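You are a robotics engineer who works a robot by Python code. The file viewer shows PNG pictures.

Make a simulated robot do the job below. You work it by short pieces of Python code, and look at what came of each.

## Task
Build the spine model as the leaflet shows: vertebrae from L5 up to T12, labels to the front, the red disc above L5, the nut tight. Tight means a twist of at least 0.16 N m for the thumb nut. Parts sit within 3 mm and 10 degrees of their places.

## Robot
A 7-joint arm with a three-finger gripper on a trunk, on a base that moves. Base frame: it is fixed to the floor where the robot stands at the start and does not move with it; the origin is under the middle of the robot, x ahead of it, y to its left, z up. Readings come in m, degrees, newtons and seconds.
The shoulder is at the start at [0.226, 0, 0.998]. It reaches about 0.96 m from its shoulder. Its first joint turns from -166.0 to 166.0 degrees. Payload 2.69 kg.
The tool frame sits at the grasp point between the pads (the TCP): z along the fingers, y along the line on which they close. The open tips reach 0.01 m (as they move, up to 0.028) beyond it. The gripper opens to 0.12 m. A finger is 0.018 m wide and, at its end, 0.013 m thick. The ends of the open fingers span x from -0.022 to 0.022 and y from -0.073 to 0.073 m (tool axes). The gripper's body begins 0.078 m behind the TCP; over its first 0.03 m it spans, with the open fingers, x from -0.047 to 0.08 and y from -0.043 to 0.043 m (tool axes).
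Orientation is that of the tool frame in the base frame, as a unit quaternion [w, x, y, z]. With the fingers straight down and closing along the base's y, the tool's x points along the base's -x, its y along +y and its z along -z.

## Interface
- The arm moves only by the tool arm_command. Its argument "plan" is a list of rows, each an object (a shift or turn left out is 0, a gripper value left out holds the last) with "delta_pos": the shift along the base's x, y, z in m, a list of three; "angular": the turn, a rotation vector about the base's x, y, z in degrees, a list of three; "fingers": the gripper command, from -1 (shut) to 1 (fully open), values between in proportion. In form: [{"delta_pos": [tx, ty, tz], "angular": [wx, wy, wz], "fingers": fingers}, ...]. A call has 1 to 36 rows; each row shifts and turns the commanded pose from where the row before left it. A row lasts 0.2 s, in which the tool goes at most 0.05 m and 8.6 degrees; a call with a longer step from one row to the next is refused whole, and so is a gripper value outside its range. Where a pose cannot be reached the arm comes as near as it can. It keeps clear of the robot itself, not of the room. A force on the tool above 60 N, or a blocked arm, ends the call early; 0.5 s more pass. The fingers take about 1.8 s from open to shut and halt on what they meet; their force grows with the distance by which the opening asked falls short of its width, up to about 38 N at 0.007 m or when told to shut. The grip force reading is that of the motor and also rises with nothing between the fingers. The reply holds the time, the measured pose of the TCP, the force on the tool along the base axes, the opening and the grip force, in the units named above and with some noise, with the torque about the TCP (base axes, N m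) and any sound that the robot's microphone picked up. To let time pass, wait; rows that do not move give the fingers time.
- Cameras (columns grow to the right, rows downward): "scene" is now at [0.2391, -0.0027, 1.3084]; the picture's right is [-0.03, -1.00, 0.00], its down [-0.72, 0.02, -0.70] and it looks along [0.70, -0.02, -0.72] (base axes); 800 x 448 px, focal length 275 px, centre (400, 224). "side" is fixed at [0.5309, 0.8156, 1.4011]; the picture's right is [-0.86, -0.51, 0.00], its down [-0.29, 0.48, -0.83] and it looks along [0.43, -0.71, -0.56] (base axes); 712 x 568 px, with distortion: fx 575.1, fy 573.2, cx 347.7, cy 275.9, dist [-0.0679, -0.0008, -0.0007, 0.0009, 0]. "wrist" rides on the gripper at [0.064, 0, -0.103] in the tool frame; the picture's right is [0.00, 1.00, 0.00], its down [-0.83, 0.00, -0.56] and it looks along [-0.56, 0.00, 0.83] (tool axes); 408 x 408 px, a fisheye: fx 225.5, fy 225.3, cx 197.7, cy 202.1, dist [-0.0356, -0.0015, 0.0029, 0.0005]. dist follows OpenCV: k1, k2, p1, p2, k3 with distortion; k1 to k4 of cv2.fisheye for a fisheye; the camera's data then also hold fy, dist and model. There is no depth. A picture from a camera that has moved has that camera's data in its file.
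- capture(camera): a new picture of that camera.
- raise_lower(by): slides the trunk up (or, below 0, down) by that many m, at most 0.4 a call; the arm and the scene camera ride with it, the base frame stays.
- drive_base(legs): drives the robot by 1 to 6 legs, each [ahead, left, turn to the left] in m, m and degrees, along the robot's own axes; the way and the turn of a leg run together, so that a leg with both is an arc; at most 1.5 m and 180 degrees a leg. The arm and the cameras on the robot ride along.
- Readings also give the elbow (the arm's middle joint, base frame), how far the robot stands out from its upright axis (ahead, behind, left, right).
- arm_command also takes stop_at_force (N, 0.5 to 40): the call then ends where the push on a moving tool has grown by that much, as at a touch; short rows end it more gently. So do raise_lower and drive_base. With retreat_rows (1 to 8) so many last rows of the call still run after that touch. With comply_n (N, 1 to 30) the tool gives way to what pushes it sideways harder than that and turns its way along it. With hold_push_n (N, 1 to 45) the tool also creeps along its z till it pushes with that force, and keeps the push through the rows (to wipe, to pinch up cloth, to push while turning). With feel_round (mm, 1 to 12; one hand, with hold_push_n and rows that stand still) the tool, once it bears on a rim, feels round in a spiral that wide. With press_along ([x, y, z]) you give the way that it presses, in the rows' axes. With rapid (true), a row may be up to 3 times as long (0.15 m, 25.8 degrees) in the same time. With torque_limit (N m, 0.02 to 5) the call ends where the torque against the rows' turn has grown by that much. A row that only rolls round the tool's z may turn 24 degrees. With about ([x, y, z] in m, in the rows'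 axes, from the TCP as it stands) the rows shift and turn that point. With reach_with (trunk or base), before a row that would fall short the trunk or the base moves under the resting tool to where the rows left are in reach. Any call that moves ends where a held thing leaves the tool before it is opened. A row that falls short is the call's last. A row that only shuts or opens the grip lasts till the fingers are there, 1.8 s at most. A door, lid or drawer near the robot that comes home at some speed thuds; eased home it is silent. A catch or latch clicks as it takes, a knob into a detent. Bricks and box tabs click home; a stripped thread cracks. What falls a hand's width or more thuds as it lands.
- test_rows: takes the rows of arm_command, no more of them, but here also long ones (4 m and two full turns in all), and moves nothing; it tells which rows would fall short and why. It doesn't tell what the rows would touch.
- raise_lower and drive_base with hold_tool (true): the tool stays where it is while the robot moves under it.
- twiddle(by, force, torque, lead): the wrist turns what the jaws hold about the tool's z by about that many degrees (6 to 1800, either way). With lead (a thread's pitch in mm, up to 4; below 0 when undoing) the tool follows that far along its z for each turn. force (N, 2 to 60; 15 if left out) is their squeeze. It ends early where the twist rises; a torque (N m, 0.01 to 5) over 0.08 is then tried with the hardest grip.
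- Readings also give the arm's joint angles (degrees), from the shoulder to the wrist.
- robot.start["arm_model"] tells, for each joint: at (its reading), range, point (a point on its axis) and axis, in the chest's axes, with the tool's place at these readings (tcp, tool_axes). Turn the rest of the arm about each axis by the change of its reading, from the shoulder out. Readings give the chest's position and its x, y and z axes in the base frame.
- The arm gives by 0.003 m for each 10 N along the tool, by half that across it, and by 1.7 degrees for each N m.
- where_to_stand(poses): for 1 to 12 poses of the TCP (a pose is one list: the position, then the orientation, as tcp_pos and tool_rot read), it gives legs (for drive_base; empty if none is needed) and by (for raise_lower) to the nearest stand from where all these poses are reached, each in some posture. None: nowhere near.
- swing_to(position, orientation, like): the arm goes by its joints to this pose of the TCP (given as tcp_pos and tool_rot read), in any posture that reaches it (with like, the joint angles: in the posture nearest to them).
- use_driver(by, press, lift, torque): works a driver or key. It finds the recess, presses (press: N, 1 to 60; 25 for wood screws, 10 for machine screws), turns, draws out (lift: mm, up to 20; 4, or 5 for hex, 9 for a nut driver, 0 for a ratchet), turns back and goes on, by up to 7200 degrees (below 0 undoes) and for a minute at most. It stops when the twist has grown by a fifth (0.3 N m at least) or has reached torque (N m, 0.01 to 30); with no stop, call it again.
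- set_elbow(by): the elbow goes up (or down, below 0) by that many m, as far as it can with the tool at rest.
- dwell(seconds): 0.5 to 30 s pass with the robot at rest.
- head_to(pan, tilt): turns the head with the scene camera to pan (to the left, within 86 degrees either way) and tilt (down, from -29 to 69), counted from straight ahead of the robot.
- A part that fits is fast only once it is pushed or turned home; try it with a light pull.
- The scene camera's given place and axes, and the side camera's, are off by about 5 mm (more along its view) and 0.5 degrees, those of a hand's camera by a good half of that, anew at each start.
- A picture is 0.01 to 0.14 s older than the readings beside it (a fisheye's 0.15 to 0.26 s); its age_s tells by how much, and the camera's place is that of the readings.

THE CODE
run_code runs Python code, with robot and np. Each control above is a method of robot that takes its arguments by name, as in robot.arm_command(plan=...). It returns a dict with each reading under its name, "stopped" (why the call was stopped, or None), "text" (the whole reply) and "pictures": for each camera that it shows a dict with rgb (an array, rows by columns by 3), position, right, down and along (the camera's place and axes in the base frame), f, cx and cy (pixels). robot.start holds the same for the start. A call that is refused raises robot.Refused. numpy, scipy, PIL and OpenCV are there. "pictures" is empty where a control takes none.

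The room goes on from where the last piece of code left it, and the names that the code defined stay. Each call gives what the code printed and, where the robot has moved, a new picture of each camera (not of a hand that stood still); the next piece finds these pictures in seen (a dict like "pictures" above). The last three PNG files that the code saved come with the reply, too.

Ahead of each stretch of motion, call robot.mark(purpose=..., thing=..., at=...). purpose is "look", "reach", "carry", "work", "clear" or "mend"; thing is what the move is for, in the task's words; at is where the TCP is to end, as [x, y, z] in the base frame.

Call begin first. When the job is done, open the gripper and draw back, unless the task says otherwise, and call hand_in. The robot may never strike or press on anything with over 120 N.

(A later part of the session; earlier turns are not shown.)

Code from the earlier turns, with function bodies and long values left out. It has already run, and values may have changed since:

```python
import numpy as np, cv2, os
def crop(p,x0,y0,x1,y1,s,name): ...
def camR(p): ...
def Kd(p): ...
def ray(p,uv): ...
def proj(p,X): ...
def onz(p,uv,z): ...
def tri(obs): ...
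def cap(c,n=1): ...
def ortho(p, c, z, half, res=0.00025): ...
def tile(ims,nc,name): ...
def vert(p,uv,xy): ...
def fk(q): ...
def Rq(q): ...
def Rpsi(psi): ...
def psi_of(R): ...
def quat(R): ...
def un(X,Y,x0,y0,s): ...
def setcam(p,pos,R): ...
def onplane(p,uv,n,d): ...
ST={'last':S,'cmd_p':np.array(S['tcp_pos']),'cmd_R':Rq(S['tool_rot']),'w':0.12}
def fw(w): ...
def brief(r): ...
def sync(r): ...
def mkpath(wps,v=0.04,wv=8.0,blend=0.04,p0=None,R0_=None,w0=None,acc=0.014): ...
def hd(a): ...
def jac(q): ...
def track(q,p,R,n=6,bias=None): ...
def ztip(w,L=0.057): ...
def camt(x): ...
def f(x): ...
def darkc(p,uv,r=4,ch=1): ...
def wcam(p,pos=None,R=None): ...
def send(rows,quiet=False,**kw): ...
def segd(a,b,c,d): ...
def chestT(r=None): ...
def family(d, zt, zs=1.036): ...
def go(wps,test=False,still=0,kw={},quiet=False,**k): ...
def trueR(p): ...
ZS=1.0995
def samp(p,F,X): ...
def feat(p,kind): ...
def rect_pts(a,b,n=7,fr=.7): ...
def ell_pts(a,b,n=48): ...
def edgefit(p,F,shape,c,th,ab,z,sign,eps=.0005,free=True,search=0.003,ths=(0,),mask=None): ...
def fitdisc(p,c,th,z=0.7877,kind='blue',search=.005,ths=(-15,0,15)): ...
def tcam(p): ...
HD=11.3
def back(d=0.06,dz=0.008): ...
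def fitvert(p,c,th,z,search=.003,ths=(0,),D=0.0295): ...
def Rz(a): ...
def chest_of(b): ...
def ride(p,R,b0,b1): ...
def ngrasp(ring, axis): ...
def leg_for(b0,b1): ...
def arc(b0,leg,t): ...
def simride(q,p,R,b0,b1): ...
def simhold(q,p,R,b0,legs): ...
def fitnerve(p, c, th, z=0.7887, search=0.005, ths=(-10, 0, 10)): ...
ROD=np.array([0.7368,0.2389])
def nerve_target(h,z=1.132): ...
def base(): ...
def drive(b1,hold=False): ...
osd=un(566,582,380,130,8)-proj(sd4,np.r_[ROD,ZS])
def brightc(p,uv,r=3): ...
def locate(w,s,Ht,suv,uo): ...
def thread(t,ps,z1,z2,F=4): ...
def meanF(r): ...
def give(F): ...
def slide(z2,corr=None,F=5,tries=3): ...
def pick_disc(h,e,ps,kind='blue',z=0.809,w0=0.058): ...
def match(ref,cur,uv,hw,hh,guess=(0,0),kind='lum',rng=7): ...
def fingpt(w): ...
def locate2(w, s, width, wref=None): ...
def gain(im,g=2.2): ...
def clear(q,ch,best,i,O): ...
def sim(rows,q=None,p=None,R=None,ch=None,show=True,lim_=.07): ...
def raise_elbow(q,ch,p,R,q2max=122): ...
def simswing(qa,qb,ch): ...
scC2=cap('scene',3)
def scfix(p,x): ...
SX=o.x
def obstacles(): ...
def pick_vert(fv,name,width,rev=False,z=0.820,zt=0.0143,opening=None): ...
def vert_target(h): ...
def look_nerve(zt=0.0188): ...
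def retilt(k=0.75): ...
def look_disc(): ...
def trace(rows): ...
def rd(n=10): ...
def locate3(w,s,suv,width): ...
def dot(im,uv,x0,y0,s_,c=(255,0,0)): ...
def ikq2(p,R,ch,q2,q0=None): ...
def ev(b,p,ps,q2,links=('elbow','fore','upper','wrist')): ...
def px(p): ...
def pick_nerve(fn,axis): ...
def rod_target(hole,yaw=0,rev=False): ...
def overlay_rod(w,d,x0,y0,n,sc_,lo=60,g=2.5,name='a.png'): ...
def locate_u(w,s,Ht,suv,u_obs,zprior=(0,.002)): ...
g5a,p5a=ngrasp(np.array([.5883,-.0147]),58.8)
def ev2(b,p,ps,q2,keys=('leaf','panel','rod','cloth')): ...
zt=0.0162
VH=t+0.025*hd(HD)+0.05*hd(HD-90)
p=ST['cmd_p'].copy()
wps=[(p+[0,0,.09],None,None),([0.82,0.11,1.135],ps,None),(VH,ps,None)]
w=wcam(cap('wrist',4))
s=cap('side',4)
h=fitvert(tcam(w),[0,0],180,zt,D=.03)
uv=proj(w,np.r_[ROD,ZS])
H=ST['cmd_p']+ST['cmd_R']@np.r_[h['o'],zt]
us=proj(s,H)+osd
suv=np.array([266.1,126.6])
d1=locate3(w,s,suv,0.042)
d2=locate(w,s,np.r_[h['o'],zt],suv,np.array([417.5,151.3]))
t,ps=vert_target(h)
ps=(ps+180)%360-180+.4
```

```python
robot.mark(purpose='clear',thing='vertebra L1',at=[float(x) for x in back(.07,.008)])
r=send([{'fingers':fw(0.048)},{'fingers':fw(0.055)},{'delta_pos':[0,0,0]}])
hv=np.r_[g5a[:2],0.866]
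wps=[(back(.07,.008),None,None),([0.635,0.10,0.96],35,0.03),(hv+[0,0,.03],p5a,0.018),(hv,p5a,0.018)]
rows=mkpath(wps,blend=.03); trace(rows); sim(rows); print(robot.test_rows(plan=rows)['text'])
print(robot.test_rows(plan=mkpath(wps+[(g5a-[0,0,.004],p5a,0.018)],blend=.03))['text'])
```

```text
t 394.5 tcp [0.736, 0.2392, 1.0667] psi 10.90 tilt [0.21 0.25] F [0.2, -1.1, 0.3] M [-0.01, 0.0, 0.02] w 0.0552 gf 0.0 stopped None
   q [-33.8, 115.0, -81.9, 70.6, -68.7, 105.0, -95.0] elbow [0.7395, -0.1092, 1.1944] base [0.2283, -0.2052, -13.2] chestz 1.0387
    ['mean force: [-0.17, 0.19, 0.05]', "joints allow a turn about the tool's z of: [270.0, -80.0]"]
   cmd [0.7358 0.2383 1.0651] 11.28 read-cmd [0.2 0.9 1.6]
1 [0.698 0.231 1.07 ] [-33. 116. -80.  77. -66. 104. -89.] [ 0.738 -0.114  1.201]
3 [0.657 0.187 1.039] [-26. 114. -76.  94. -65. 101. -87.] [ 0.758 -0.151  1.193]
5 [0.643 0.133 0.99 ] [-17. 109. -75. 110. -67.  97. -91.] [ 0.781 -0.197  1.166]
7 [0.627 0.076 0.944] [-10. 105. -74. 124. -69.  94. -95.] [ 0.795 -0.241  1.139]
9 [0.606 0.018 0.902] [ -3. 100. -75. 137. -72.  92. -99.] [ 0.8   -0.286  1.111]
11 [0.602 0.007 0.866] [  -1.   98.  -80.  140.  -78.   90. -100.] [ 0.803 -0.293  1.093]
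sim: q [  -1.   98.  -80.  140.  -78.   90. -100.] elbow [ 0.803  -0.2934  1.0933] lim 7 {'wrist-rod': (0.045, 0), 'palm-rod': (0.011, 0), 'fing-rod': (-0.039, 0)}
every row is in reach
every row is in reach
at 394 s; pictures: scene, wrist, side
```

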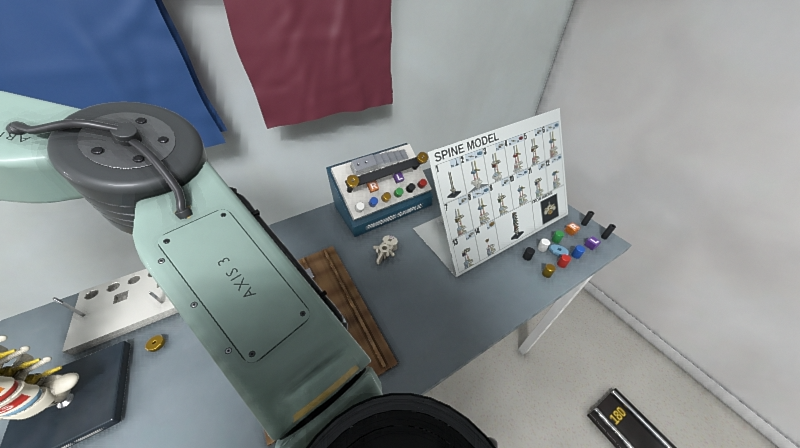

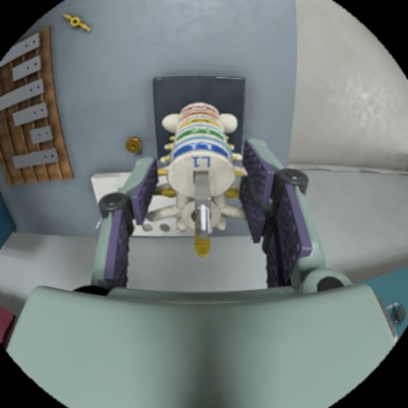

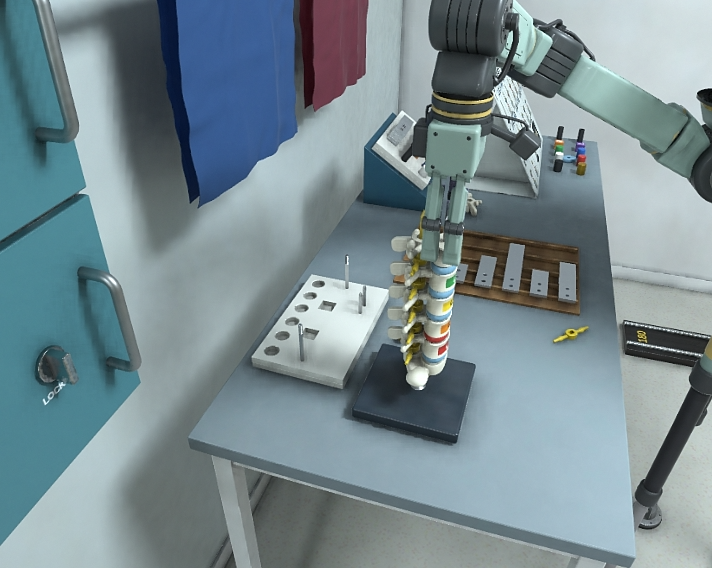

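```python
robot.mark(purpose='reach',thing='nerve',at=[float(x) for x in g5a])
r=go(wps,blend=.03,still=1)
crop(cap('side',3),380,190,480,350,6,'c.png')
w=wcam(cap('wrist',4)); fn=fitnerve(w,[.5883,-.0147],58.8); print(fn)
assert fn['score']>3 and fn['n']>15
def pick_nerve(fn,axis):
    g,ps=ngrasp(fn['c'],axis)
    robot.mark(purpose='reach',thing='nerve',at=[float(x) for x in g])
    go([(g+[0,0,.025],ps,0.018),(g+[0,0,.004],ps,0.018)],v=0.022,blend=.015,acc=.008,quiet=True)
    z0=ST['cmd_p'][2]
    r=send([{'delta_pos':[0,0,-0.001]} for i in range(13)],stop_at_force=3.5)
    assert r['stopped']
    print('touch',ST['cmd_p'][2],r['stopped']); ST['cmd_p'][2]=0.808
    r=send([{'delta_pos':[0,0,-0.0008],'fingers':fw(0.012)},{'fingers':fw(0.0042)},{'delta_pos':[0,0,0]},{'delta_pos':[0,0,0]}])
    w=cap('wrist',3); h=fitnerve(tcam(w),[.026,-.004],-10,z=0.0188,search=.003,ths=(0,)); print(h)
    crop(w,140,60,260,220,5,'a.png'); return h
h=pick_nerve(fn,fn['tha'])
```

```text
t 398.3 tcp [0.6028, 0.0073, 0.8657] psi 48.52 tilt [-0.08  0.46] F [0.5, 0.0, -0.4] M [-0.02, 0.02, -0.03] w 0.0177 gf 0.0 stopped None
   q [-1.1, 97.4, -80.4, 140.5, -78.1, 90.0, -99.3] elbow [0.8062, -0.2951, 1.0922] base [0.2283, -0.2052, -13.2] chestz 1.0386
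    ["joints allow a turn about the tool's z of: [280.0, -70.0]"]
   cmd [0.6024 0.0075 0.866 ] 48.80 read-cmd [ 0.4 -0.2 -0.3]
{'c': array([ 0.5886, -0.0133]), 'th': np.float64(59.28377225593477), 'ab': array([0.0047, 0.0031]), 'score': np.float64(6.280868898996343), 'tha': np.float64(58.57385562553926), 'off': np.float64(0.0002037428675937792), 'n': 24}
t 401.1 tcp [0.6038, 0.0089, 0.8092] psi 48.52 tilt [-0.04  0.36] F [-0.4, 0.3, -0.4] M [0.0, -0.01, 0.01] w 0.0177 gf 0.1 stopped stopped in row 4: the force on the tool changed by as much as was asked; the commanded pose now lies on the row's line, as far along as the tool got
   q [-1.7, 94.2, -90.4, 141.3, -87.9, 86.2, -98.6] elbow [0.8074, -0.2875, 1.0628] base [0.2283, -0.2052, -13.2] chestz 1.0386
    ["joints allow a turn about the tool's z of: [270.0, -70.0]", "stopped in row 4: the force on the tool changed by as much as was asked; the commanded pose now lies on the row's line, as far along as the tool got"]
   cmd [0.6028 0.0089 0.8106] 48.57 read-cmd [ 1.   0.  -1.4]
touch 0.8106000000000001 stopped in row 4: the force on the tool changed by as much as was asked; the commanded pose now lies on the row's line, as far along as the tool got
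t 402.4 tcp [0.6032, 0.0078, 0.8096] psi 48.52 tilt [-0.08  0.46] F [0.4, 0.1, -0.8] M [0.01, -0.01, 0.01] w 0.0084 gf 27.3 stopped None
   q [-1.7, 94.3, -90.2, 141.4, -87.7, 86.2, -98.6] elbow [0.8074, -0.2875, 1.0628] base [0.2283, -0.2052, -13.2] chestz 1.0387
    ['mean force: [-0.24, -0.2, 0.08]', "joints allow a turn about the tool's z of: [270.0, -70.0]"]
   cmd [0.6028 0.0089 0.8072] 48.57 read-cmd [ 0.4 -1.1  2.4]
{'c': array([ 0.0262, -0.0041]), 'th': np.float64(-8.940401601909844), 'ab': array([0.0048, 0.0032]), 'score': np.float64(6.0410894307326135), 'tha': np.float64(-9.577947329668769), 'off': np.float64(0.00017695789953033566), 'n': 16}
at 402 s; pictures: scene, wrist, side, c.png, a.png
```

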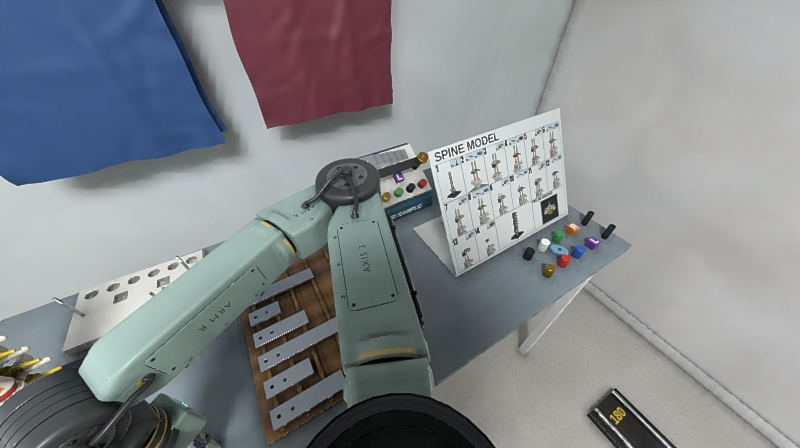

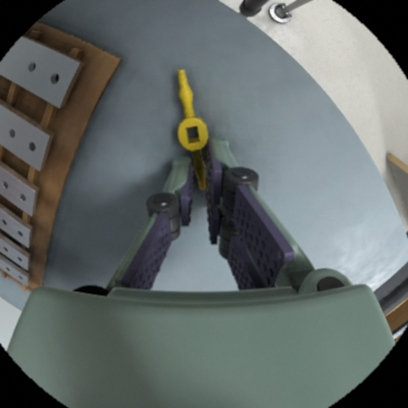

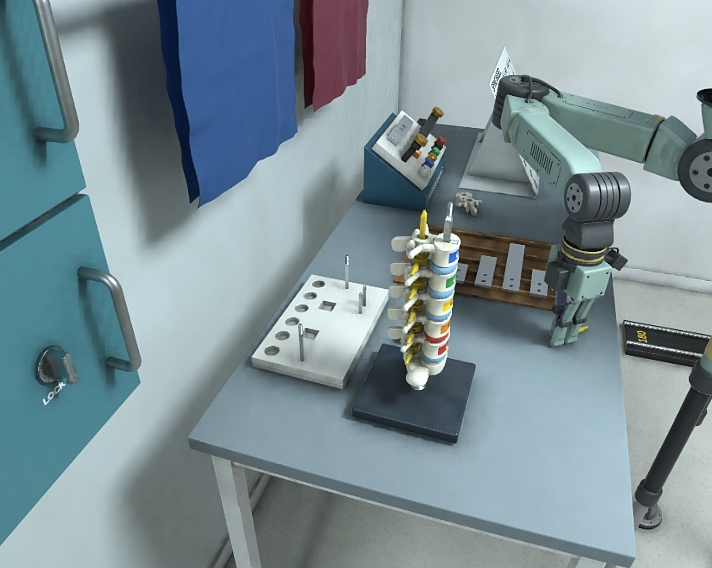

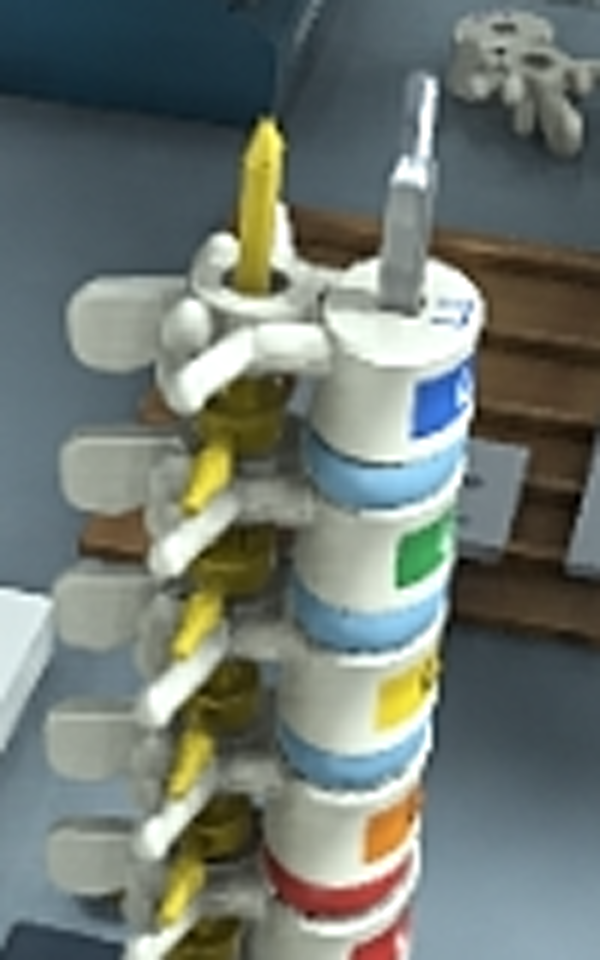

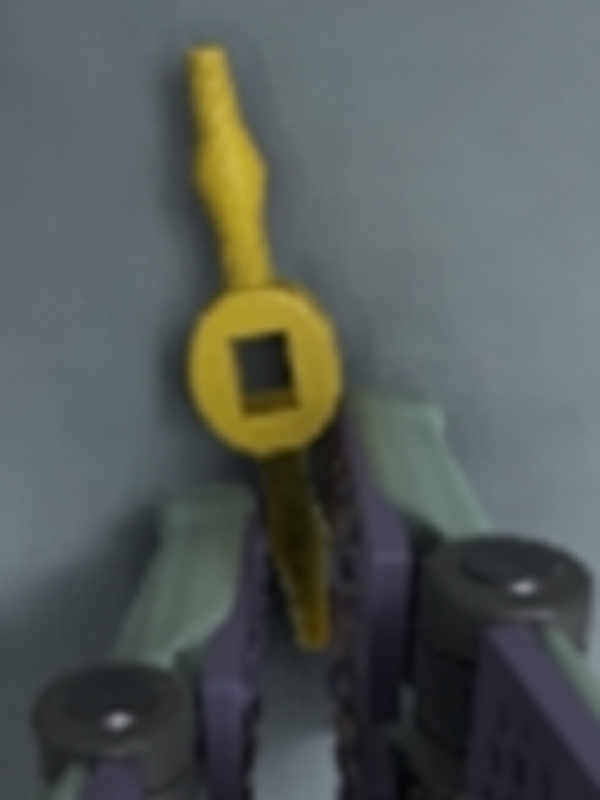

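```python
t,ps=nerve_target(h); p=ST['cmd_p'].copy(); ST['cmd_p'][2]+=0.001
wps=[(p+[0.003,0.005,.06],None,None),([0.765,0.13,1.135],ps+8,None),(t,ps,None)]
sim(mkpath(wps,blend=.04))
robot.mark(purpose='carry',thing='nerve',at=[float(t[0]),float(t[1]),1.084])
r=go(wps,blend=.04,still=2)
w,s,h,d=look_nerve()
```

```text
sim: q [-34. 123. -87.  59. -62. 109.  -6.] elbow [ 0.7154 -0.114   1.2371] lim 0 {'fing-rod': (-0.003, 20)}
t 407.2 tcp [0.7716, 0.2195, 1.1323] psi -88.54 tilt [ 0.17 -0.32] F [0.1, -0.4, 0.5] M [-0.03, 0.0, -0.01] w 0.0084 gf 27.2 stopped None
   q [-34.8, 121.5, -84.3, 58.5, -64.7, 110.5, -5.1] elbow [0.7158, -0.1103, 1.2295] base [0.2283, -0.2052, -13.2] chestz 1.0387
    ['mean force: [0.55, 0.38, 0.12]', "joints allow a turn about the tool's z of: [170.0, -170.0]"]
   cmd [0.7709 0.2188 1.132 ] -88.28 read-cmd [0.7 0.7 0.3]
{'c': array([ 0.0269, -0.0043]), 'th': np.float64(-10.57582713643023), 'ab': array([0.0055, 0.0038]), 'score': np.float64(2.6900536094943805), 'tha': np.float64(-9.67042619239778), 'off': np.float64(-0.0005184420351917749), 'n': 24}
stud pred [147.5736 137.0581] obs [146.047  136.7979] [145.6871 137.9235] 0.87 ring side pred [425.9997 188.1654] obs [425.3534 185.1496]
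offset mm [1.4994 0.6463 3.387 ] res [ 0.4208 -0.303  -0.8548  0.2785]
at 407 s; pictures: scene, wrist, side, a.png, b.png
```

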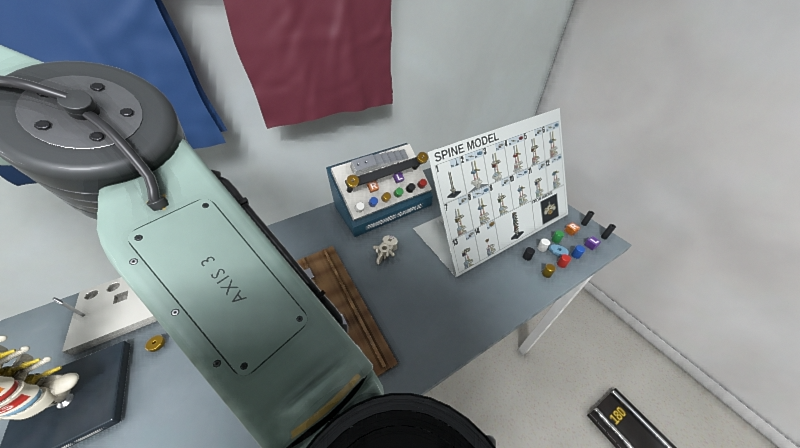

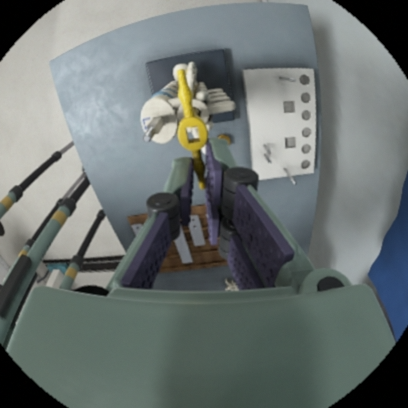

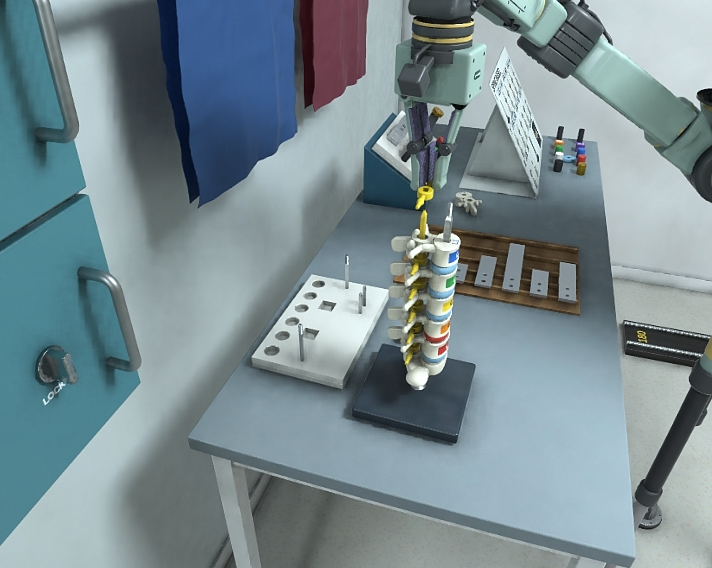

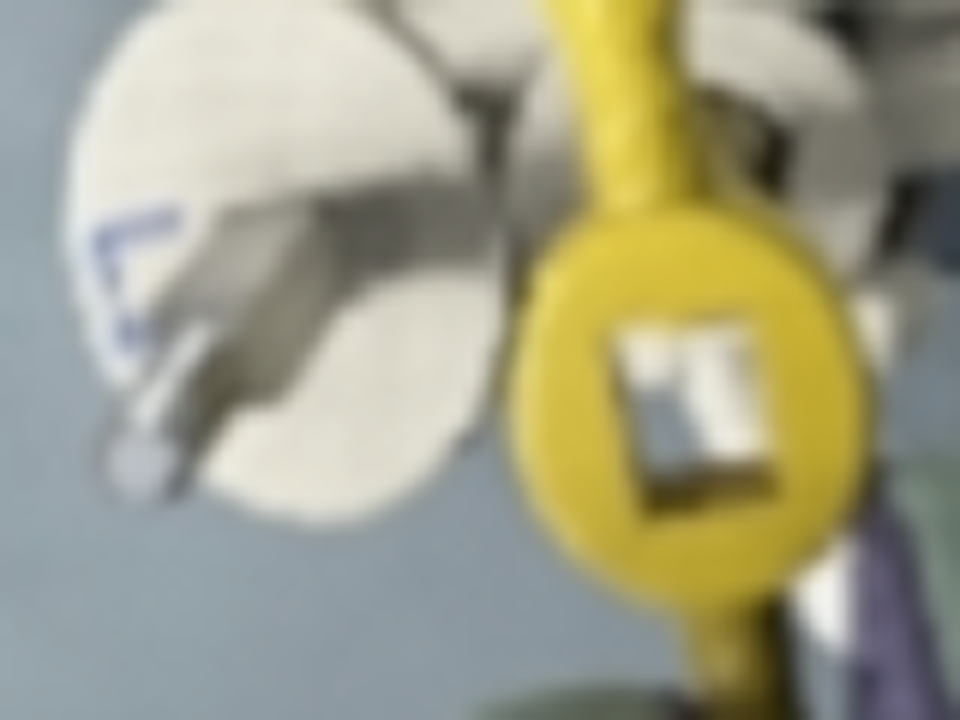

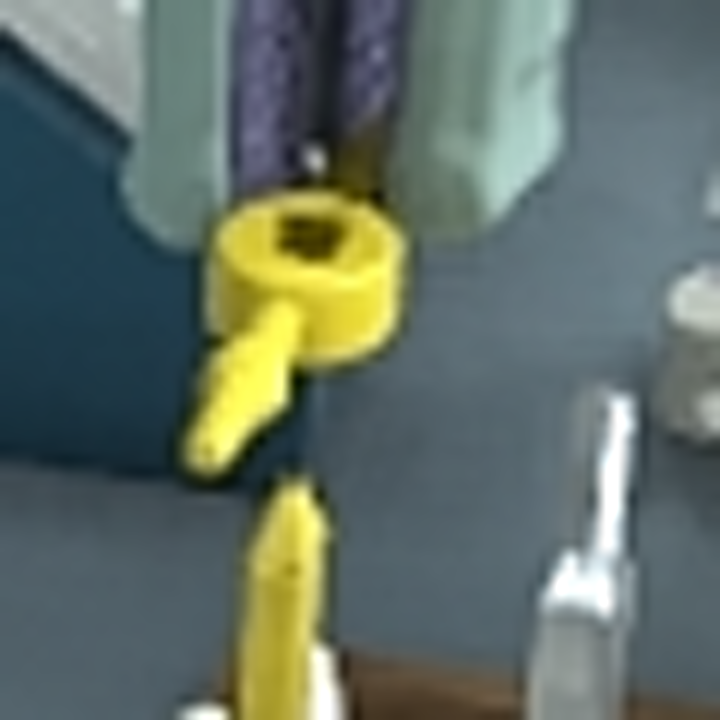

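```python
h['c']=np.array([0.0262,-0.0042])
d=locate(w,s,np.r_[h['c'],0.0188],np.array([146.3,138.0]),np.array([425.5,189.35]))
assert np.abs(d).max()<.003
ST['cmd_p']=ST['cmd_p']+d; t,ps=nerve_target(h)
robot.mark(purpose='carry',thing='nerve',at=[float(t[0]),float(t[1]),1.082])
r=thread(t,ps,1.125,1.082,F=3.0)
crop(cap('side',2),380,150,500,290,6,'a.png')
```

```text
offset mm [ 0.5021  0.0814 -1.8347] res [-0.0607  0.0452  0.1308 -0.0459]
t 409.7 tcp [0.7707, 0.2189, 1.0848] psi -88.38 tilt [ 0.25 -0.24] F [0.3, -0.8, -0.5] M [0.01, 0.03, 0.02] w 0.0084 gf 27.5 stopped None
   q [-31.2, 118.2, -84.6, 67.0, -65.4, 105.4, -1.8] elbow [0.7361, -0.122, 1.2114] base [0.2283, -0.2052, -13.2] chestz 1.0387
    ['mean force: [0.06, 0.01, -0.12]', "joints allow a turn about the tool's z of: [170.0, -170.0]"]
   cmd [0.7709 0.2188 1.082 ] -88.37 read-cmd [-0.2  0.1  2.8]
at 410 s; pictures: scene, wrist, side, a.png
```

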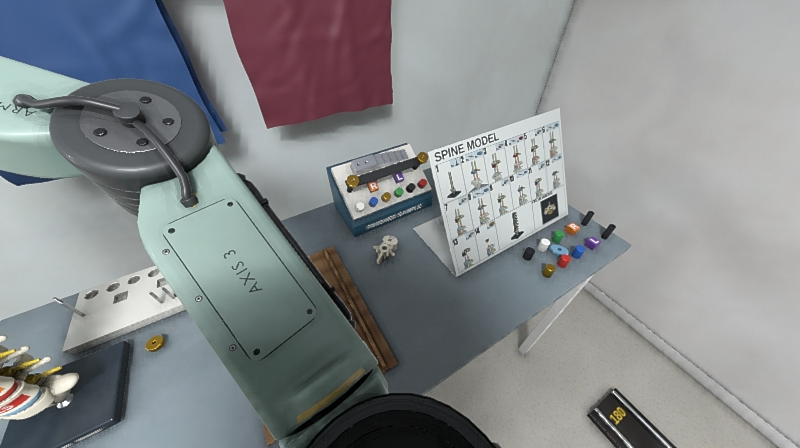

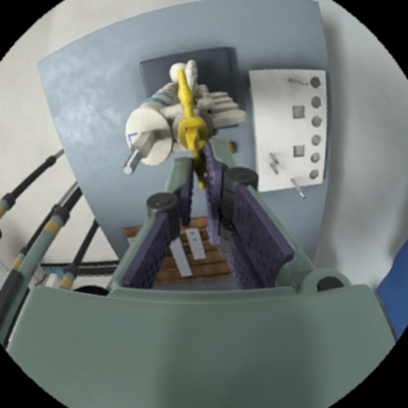

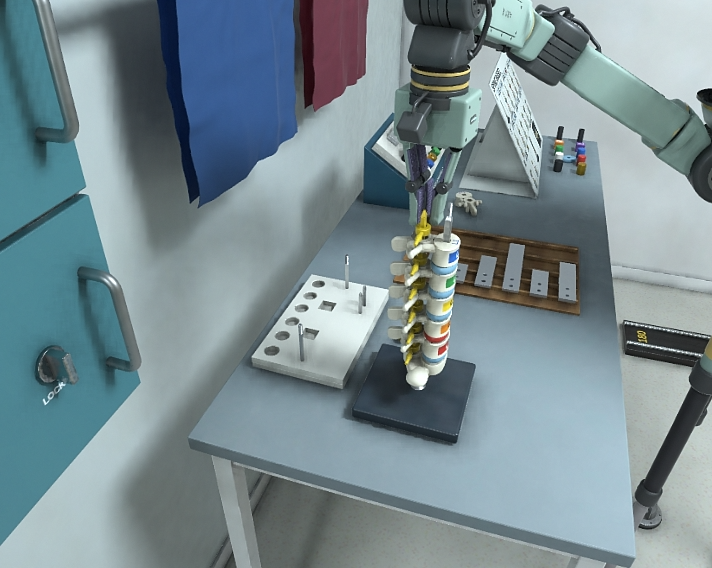

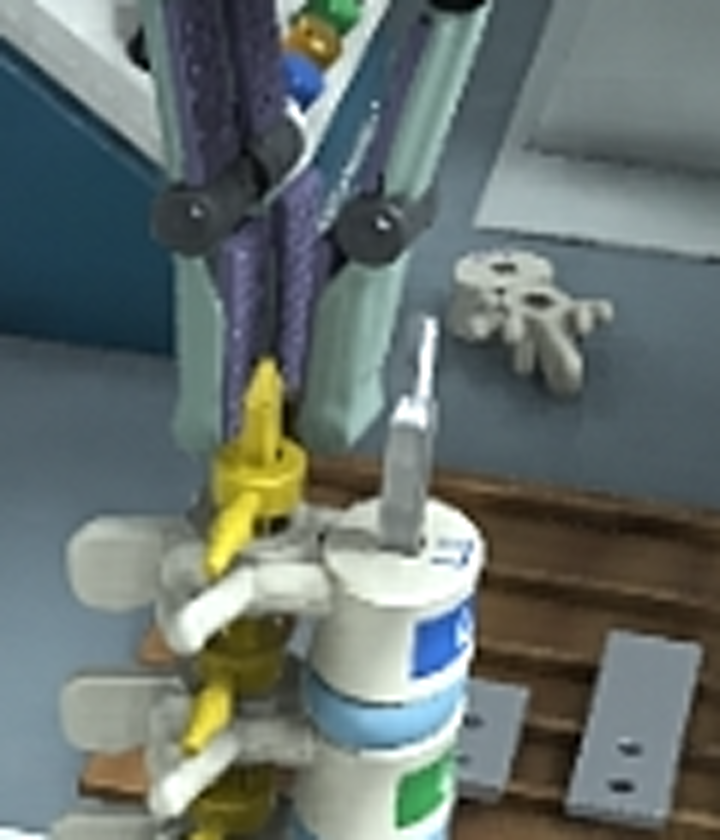

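```python
sc=cap('scene',6); S=scfix(sc,SX); SC=scC2 if 'given' in scC2 else scfix(scC2,SX)
tile([cv2.resize(ortho(P,[0.775,-0.795],z,.09),(720,720)) for P in (S,SC) for z in(.7887,.81)],2,'a.png')
p=ST['cmd_p'].copy()
wps=[(p+[.002,-.06,.008],None,0.017),([0.83,-0.2,1.04],-75,0.022),([0.745,-0.52,0.97],-55,0.024),([0.77,-0.79,0.92],-43,0.024),([0.77,-0.795,0.875],-43,0.024)]
rows=mkpath(wps,w0=.017,blend=.05,v=.045); trace(rows); sim(rows); print(robot.test_rows(plan=mkpath(wps+[([.77,-.795,.806],-43,.024)],w0=.017,blend=.05,v=.045))['text'])
```

```text
1 [0.772 0.179 1.087] [-23. 119. -81.  76. -63. 104.  -0.] [ 0.749 -0.167  1.217]
3 [0.783 0.096 1.081] [ -7. 118. -75.  90. -61. 103.  -2.] [ 0.763 -0.251  1.216]
5 [0.797 0.01  1.069] [  7. 115. -69. 101. -61. 104.  -8.] [ 0.761 -0.334  1.201]
7 [ 0.81  -0.075  1.057] [ 20. 110. -64. 108. -62. 106. -16.] [ 0.743 -0.411  1.177]
9 [ 0.823 -0.16   1.046] [ 32. 105. -61. 113. -64. 110. -27.] [ 0.713 -0.476  1.146]
11 [ 0.818 -0.245  1.03 ] [ 44.  98. -58. 117. -66. 113. -40.] [ 0.667 -0.534  1.109]
13 [ 0.796 -0.327  1.012] [ 57.  94. -57. 122. -68. 115. -55.] [ 0.598 -0.581  1.083]
15 [ 0.774 -0.409  0.994] [ 70.  92. -59. 122. -71. 115. -74.] [ 0.52  -0.608  1.067]
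17 [ 0.753 -0.491  0.976] [ 81.  89. -61. 120. -76. 115. -95.] [ 0.454 -0.616  1.052]
19 [ 0.75  -0.576  0.96 ] [  85.   88.  -64.  110.  -83.  115. -114.] [ 0.426 -0.616  1.039]
21 [ 0.758 -0.662  0.944] [  85.   87.  -67.   97.  -90.  113. -133.] [ 0.429 -0.616  1.037]
23 [ 0.766 -0.747  0.928] [  82.   89.  -69.   79.  -95.  110. -152.] [ 0.451 -0.616  1.044]
25 [ 0.77  -0.794  0.888] [  79.   87.  -72.   69.  -99.  105. -162.] [ 0.468 -0.616  1.033]
26 [ 0.77  -0.795  0.875] [  79.   86.  -73.   69. -100.  104. -162.] [ 0.467 -0.616  1.027]
sim: q [  79.   86.  -73.   69. -100.  104. -162.] elbow [ 0.4673 -0.6156  1.0265] lim 0 {'palm-rod': (0.04, 0), 'fing-rod': (-0.013, 0), 'fing-leaf': (0.064, 26)}
every row is in reach
at 410 s; pictures: scene, wrist, side, a.png
```

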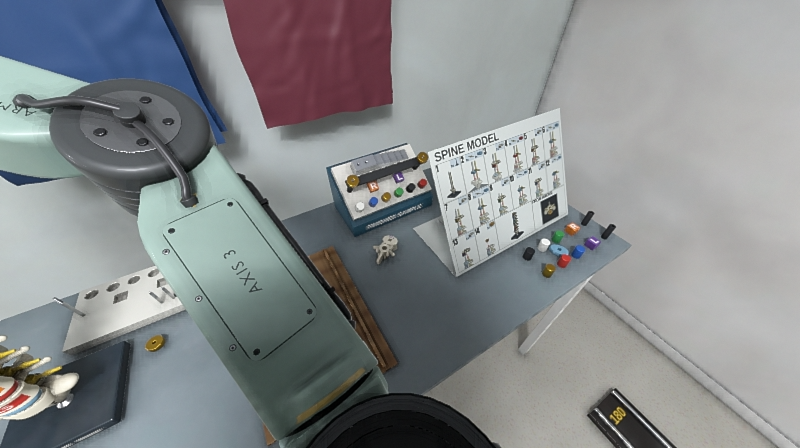

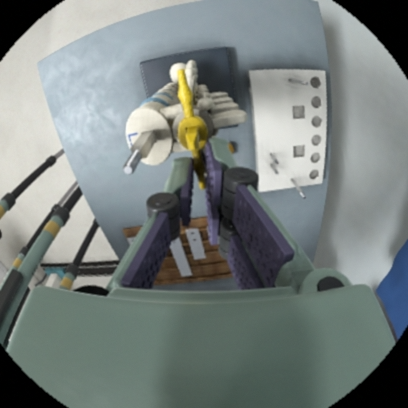

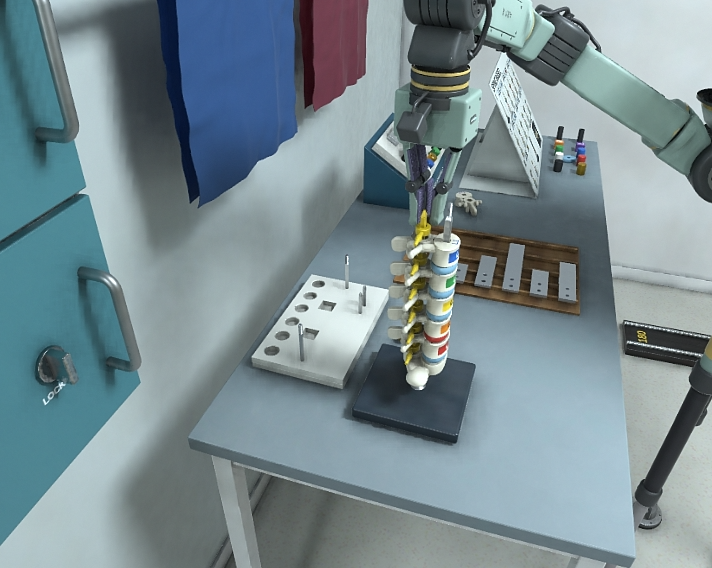

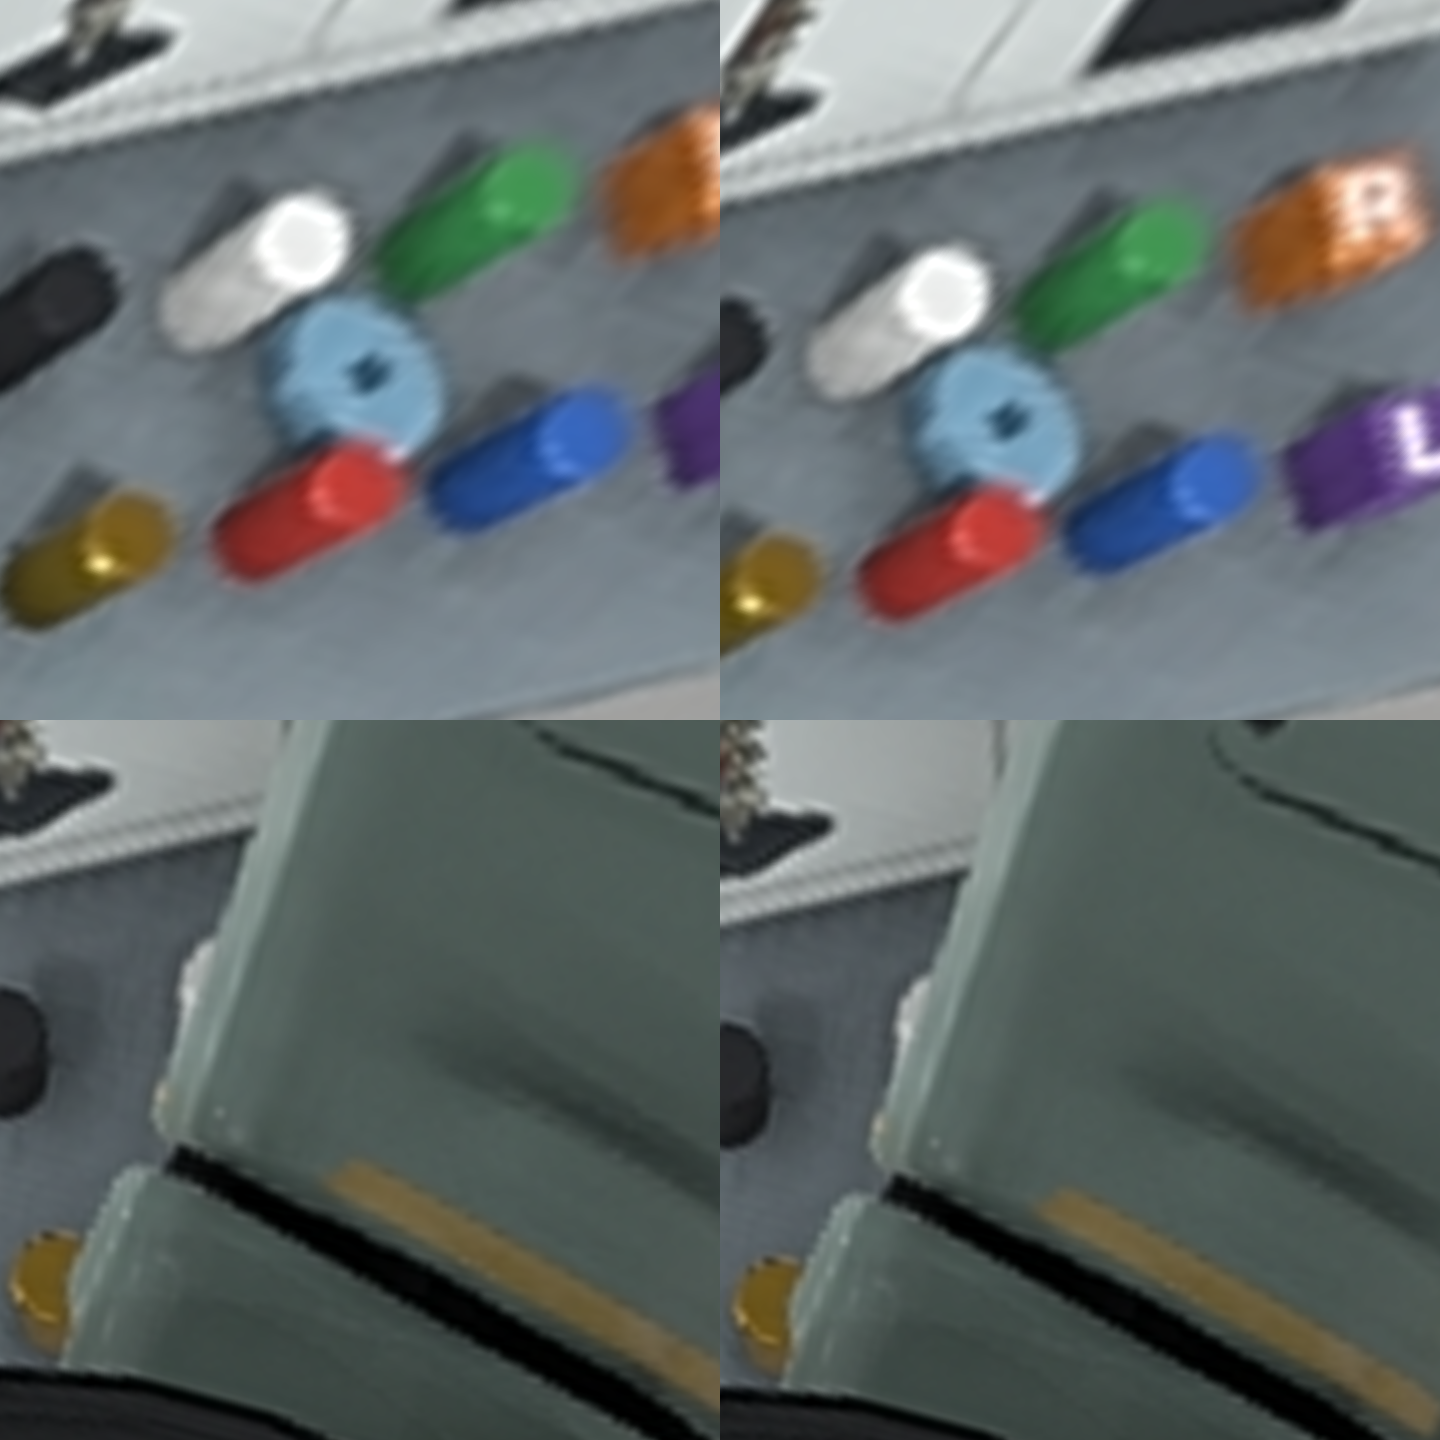

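```python
robot.mark(purpose='clear',thing='nerve',at=[float(x) for x in p+[.002,-.06,.008]])
r=send([{'fingers':fw(0.013)},{'fingers':fw(0.017)},{'delta_pos':[0,0,0]}])
crop(cap('side',2),380,170,480,310,6,'b.png'); assert r['width']>.015
robot.mark(purpose='reach',thing='blue disc',at=[0.77,-0.796,0.809])
wps=[(p+[.002,-.06,.008],None,0.017),([0.83,-0.2,1.04],-75,0.02),([0.745,-0.52,0.97],-55,0.02),([0.77,-0.79,0.92],-43,0.02),([0.77,-0.796,0.872],-43,0.02)]
r=go(wps,blend=.05,v=.043,still=2)
w=wcam(cap('wrist',5)); wP=w
try: hD,eD=fitdisc(w,[.77,-.796],47,0.7887,search=.006); print(hD,eD)
except Exception as e: print(e)
tile([ortho(w,[.77,-.796],z,.07,res=.0002) for z in(.7887,.8097)],2,'a.png'); crop(cap('side',3),380,170,480,310,6,'c.png')
```

```text
t 410.9 tcp [0.7707, 0.2189, 1.0849] psi -88.38 tilt [ 0.25 -0.24] F [0.4, -0.6, -0.1] M [0.02, 0.02, 0.02] w 0.0169 gf 0.0 stopped None
   q [-31.2, 118.3, -84.6, 67.0, -65.4, 105.4, -1.8] elbow [0.7361, -0.122, 1.2114] base [0.2283, -0.2052, -13.2] chestz 1.0387
    ['mean force: [-0.1, -0.25, -0.29]', "joints allow a turn about the tool's z of: [170.0, -170.0]"]
   cmd [0.7709 0.2188 1.082 ] -88.37 read-cmd [-0.2  0.1  2.9]
t 417.2 tcp [0.7704, -0.7962, 0.8748] psi -43.54 tilt [0.26 0.02] F [-0.4, -0.5, 0.8] M [-0.01, 0.0, -0.01] w 0.0196 gf 0.2 stopped None
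   q [80.7, 95.8, -87.0, 68.7, -85.6, 94.7, -161.3] elbow [0.459, -0.614, 1.0791] base [0.2283, -0.2052, -13.2] chestz 1.0386
    ['mean force: [0.2, -0.38, -0.15]', "joints allow a turn about the tool's z of: [340.0, -10.0]"]
   cmd [ 0.77  -0.796  0.872] -43.00 read-cmd [ 0.4 -0.2  2.8]
{'c': array([ 0.7702, -0.7916]), 'th': np.float64(42.87244032966922), 'ab': array([0.004 , 0.0042]), 'score': np.float64(4.724426219744906)} {'c': array([ 0.7695, -0.7916]), 'th': np.float64(49.32438950474267), 'ab': array([0.0216, 0.0163]), 'score': np.float64(2.615743130980743)}
at 417 s; pictures: scene, wrist, side, b.png, a.png, c.png
```

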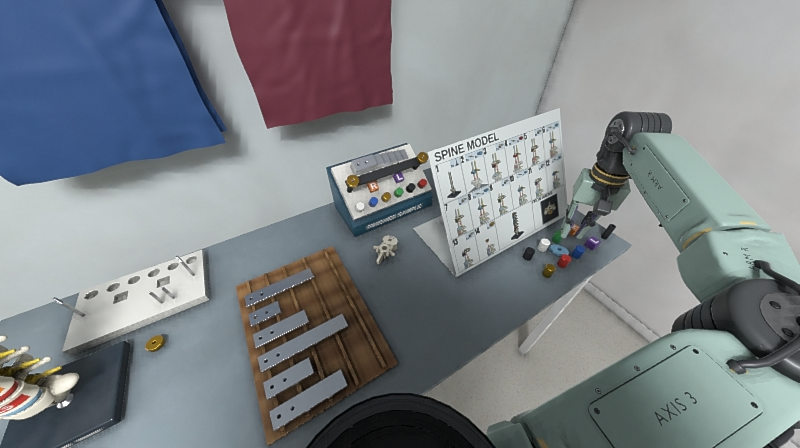

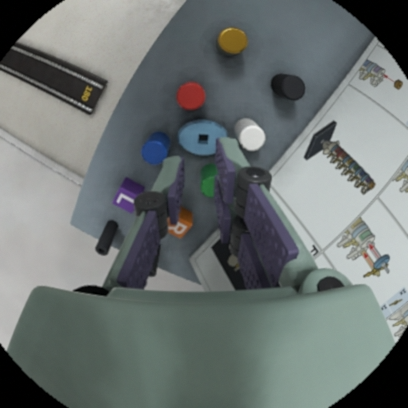

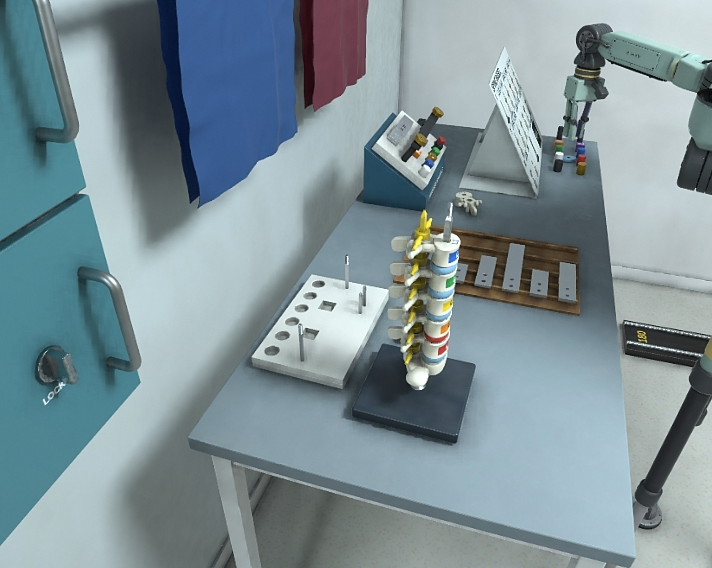

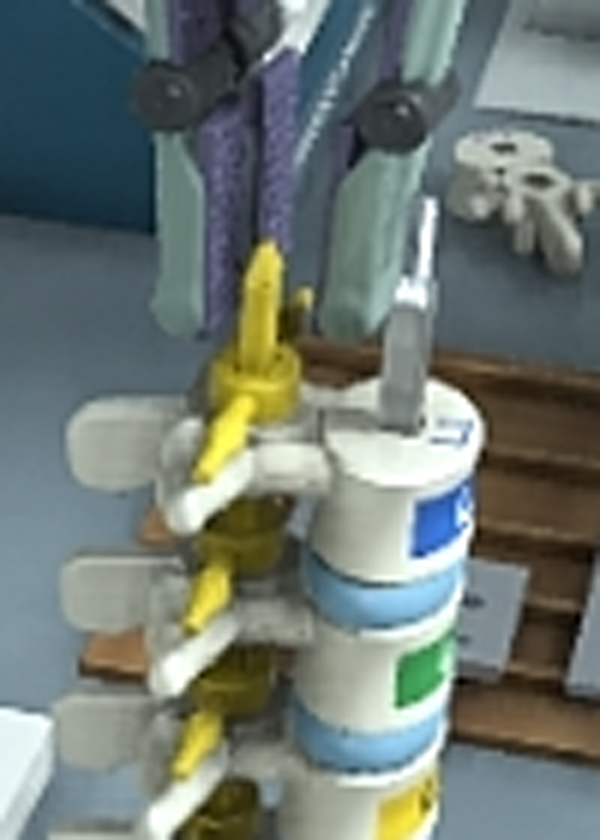

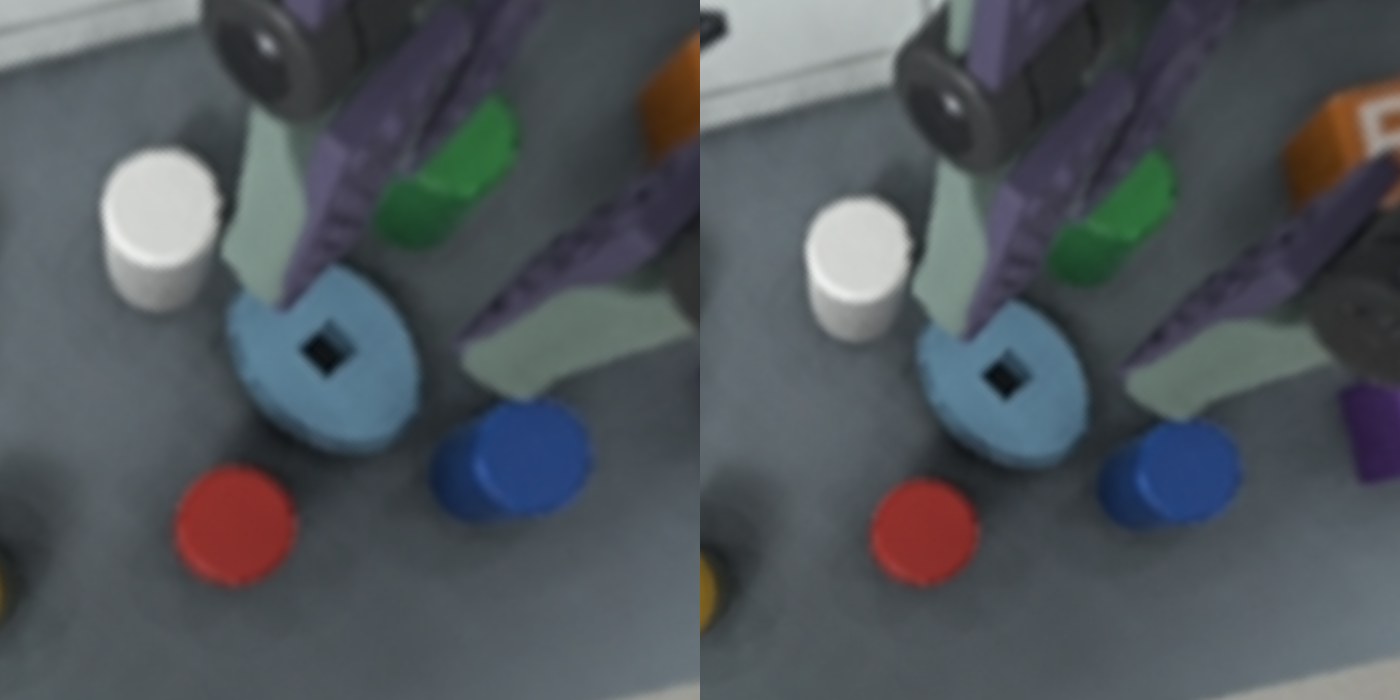

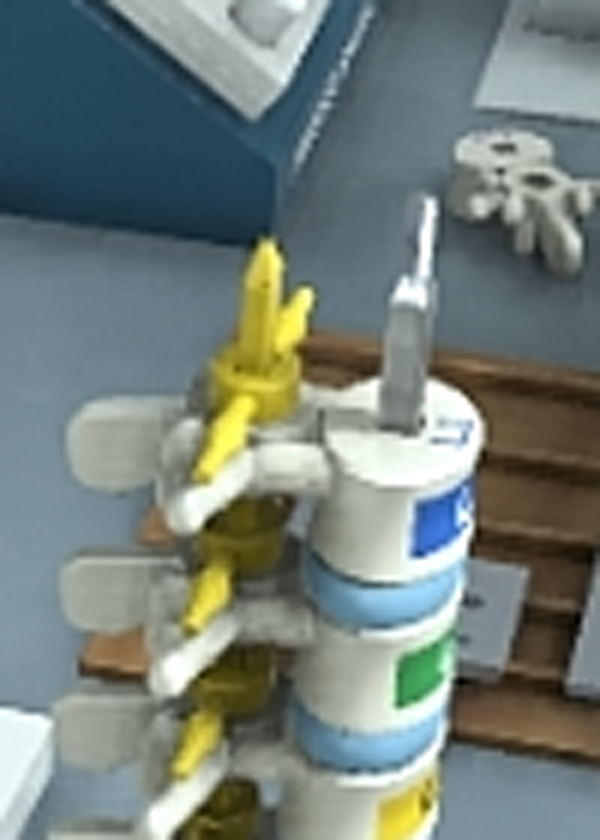

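```python
ST['cmd_p']=ST['cmd_p']+[0,0,.001]; w=wcam(wP); hD,eD=fitdisc(w,hD['c'],44,0.7887,search=.002,ths=(0,)); print(hD)
g=np.r_[hD['c'],0.8087]; ps=-46
robot.mark(purpose='reach',thing='blue disc',at=[float(x) for x in g])
r=go([(g+[0,0,.042],ps,0.02),(g+[0,0,.012],ps,0.02)],v=0.01,blend=.008,acc=.005,still=1,kw=dict(stop_at_force=3))
w=wcam(cap('wrist',4)); crop(gain(w['rgb'],1.3),110,70,290,250,5,'a.png')
print(fitdisc(w,hD['c'],44,0.7887,search=.002,ths=(0,))[0])
```

```text
{'c': array([ 0.7704, -0.7918]), 'th': np.float64(42.87798632144624), 'ab': array([0.004 , 0.0042]), 'score': np.float64(4.70993530606866)}
t 419.7 tcp [0.7711, -0.7918, 0.8213] psi -46.16 tilt [ 0.42 -0.18] F [0.1, -0.5, -0.2] M [0.0, 0.01, -0.01] w 0.0196 gf 0.0 stopped None
   q [81.9, 92.0, -89.7, 71.8, -88.2, 90.5, -157.0] elbow [0.4525, -0.6153, 1.0539] base [0.2283, -0.2052, -13.2] chestz 1.0387
    ["joints allow a turn about the tool's z of: [330.0, -10.0]"]
   cmd [ 0.7704 -0.7918  0.8207] -46.00 read-cmd [0.7 0.  0.6]
{'c': array([ 0.7697, -0.7914]), 'th': np.float64(42.52853844423181), 'ab': array([0.0041, 0.0042]), 'score': np.float64(3.1658039771536264)}
at 420 s; pictures: scene, wrist, side, a.png
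```

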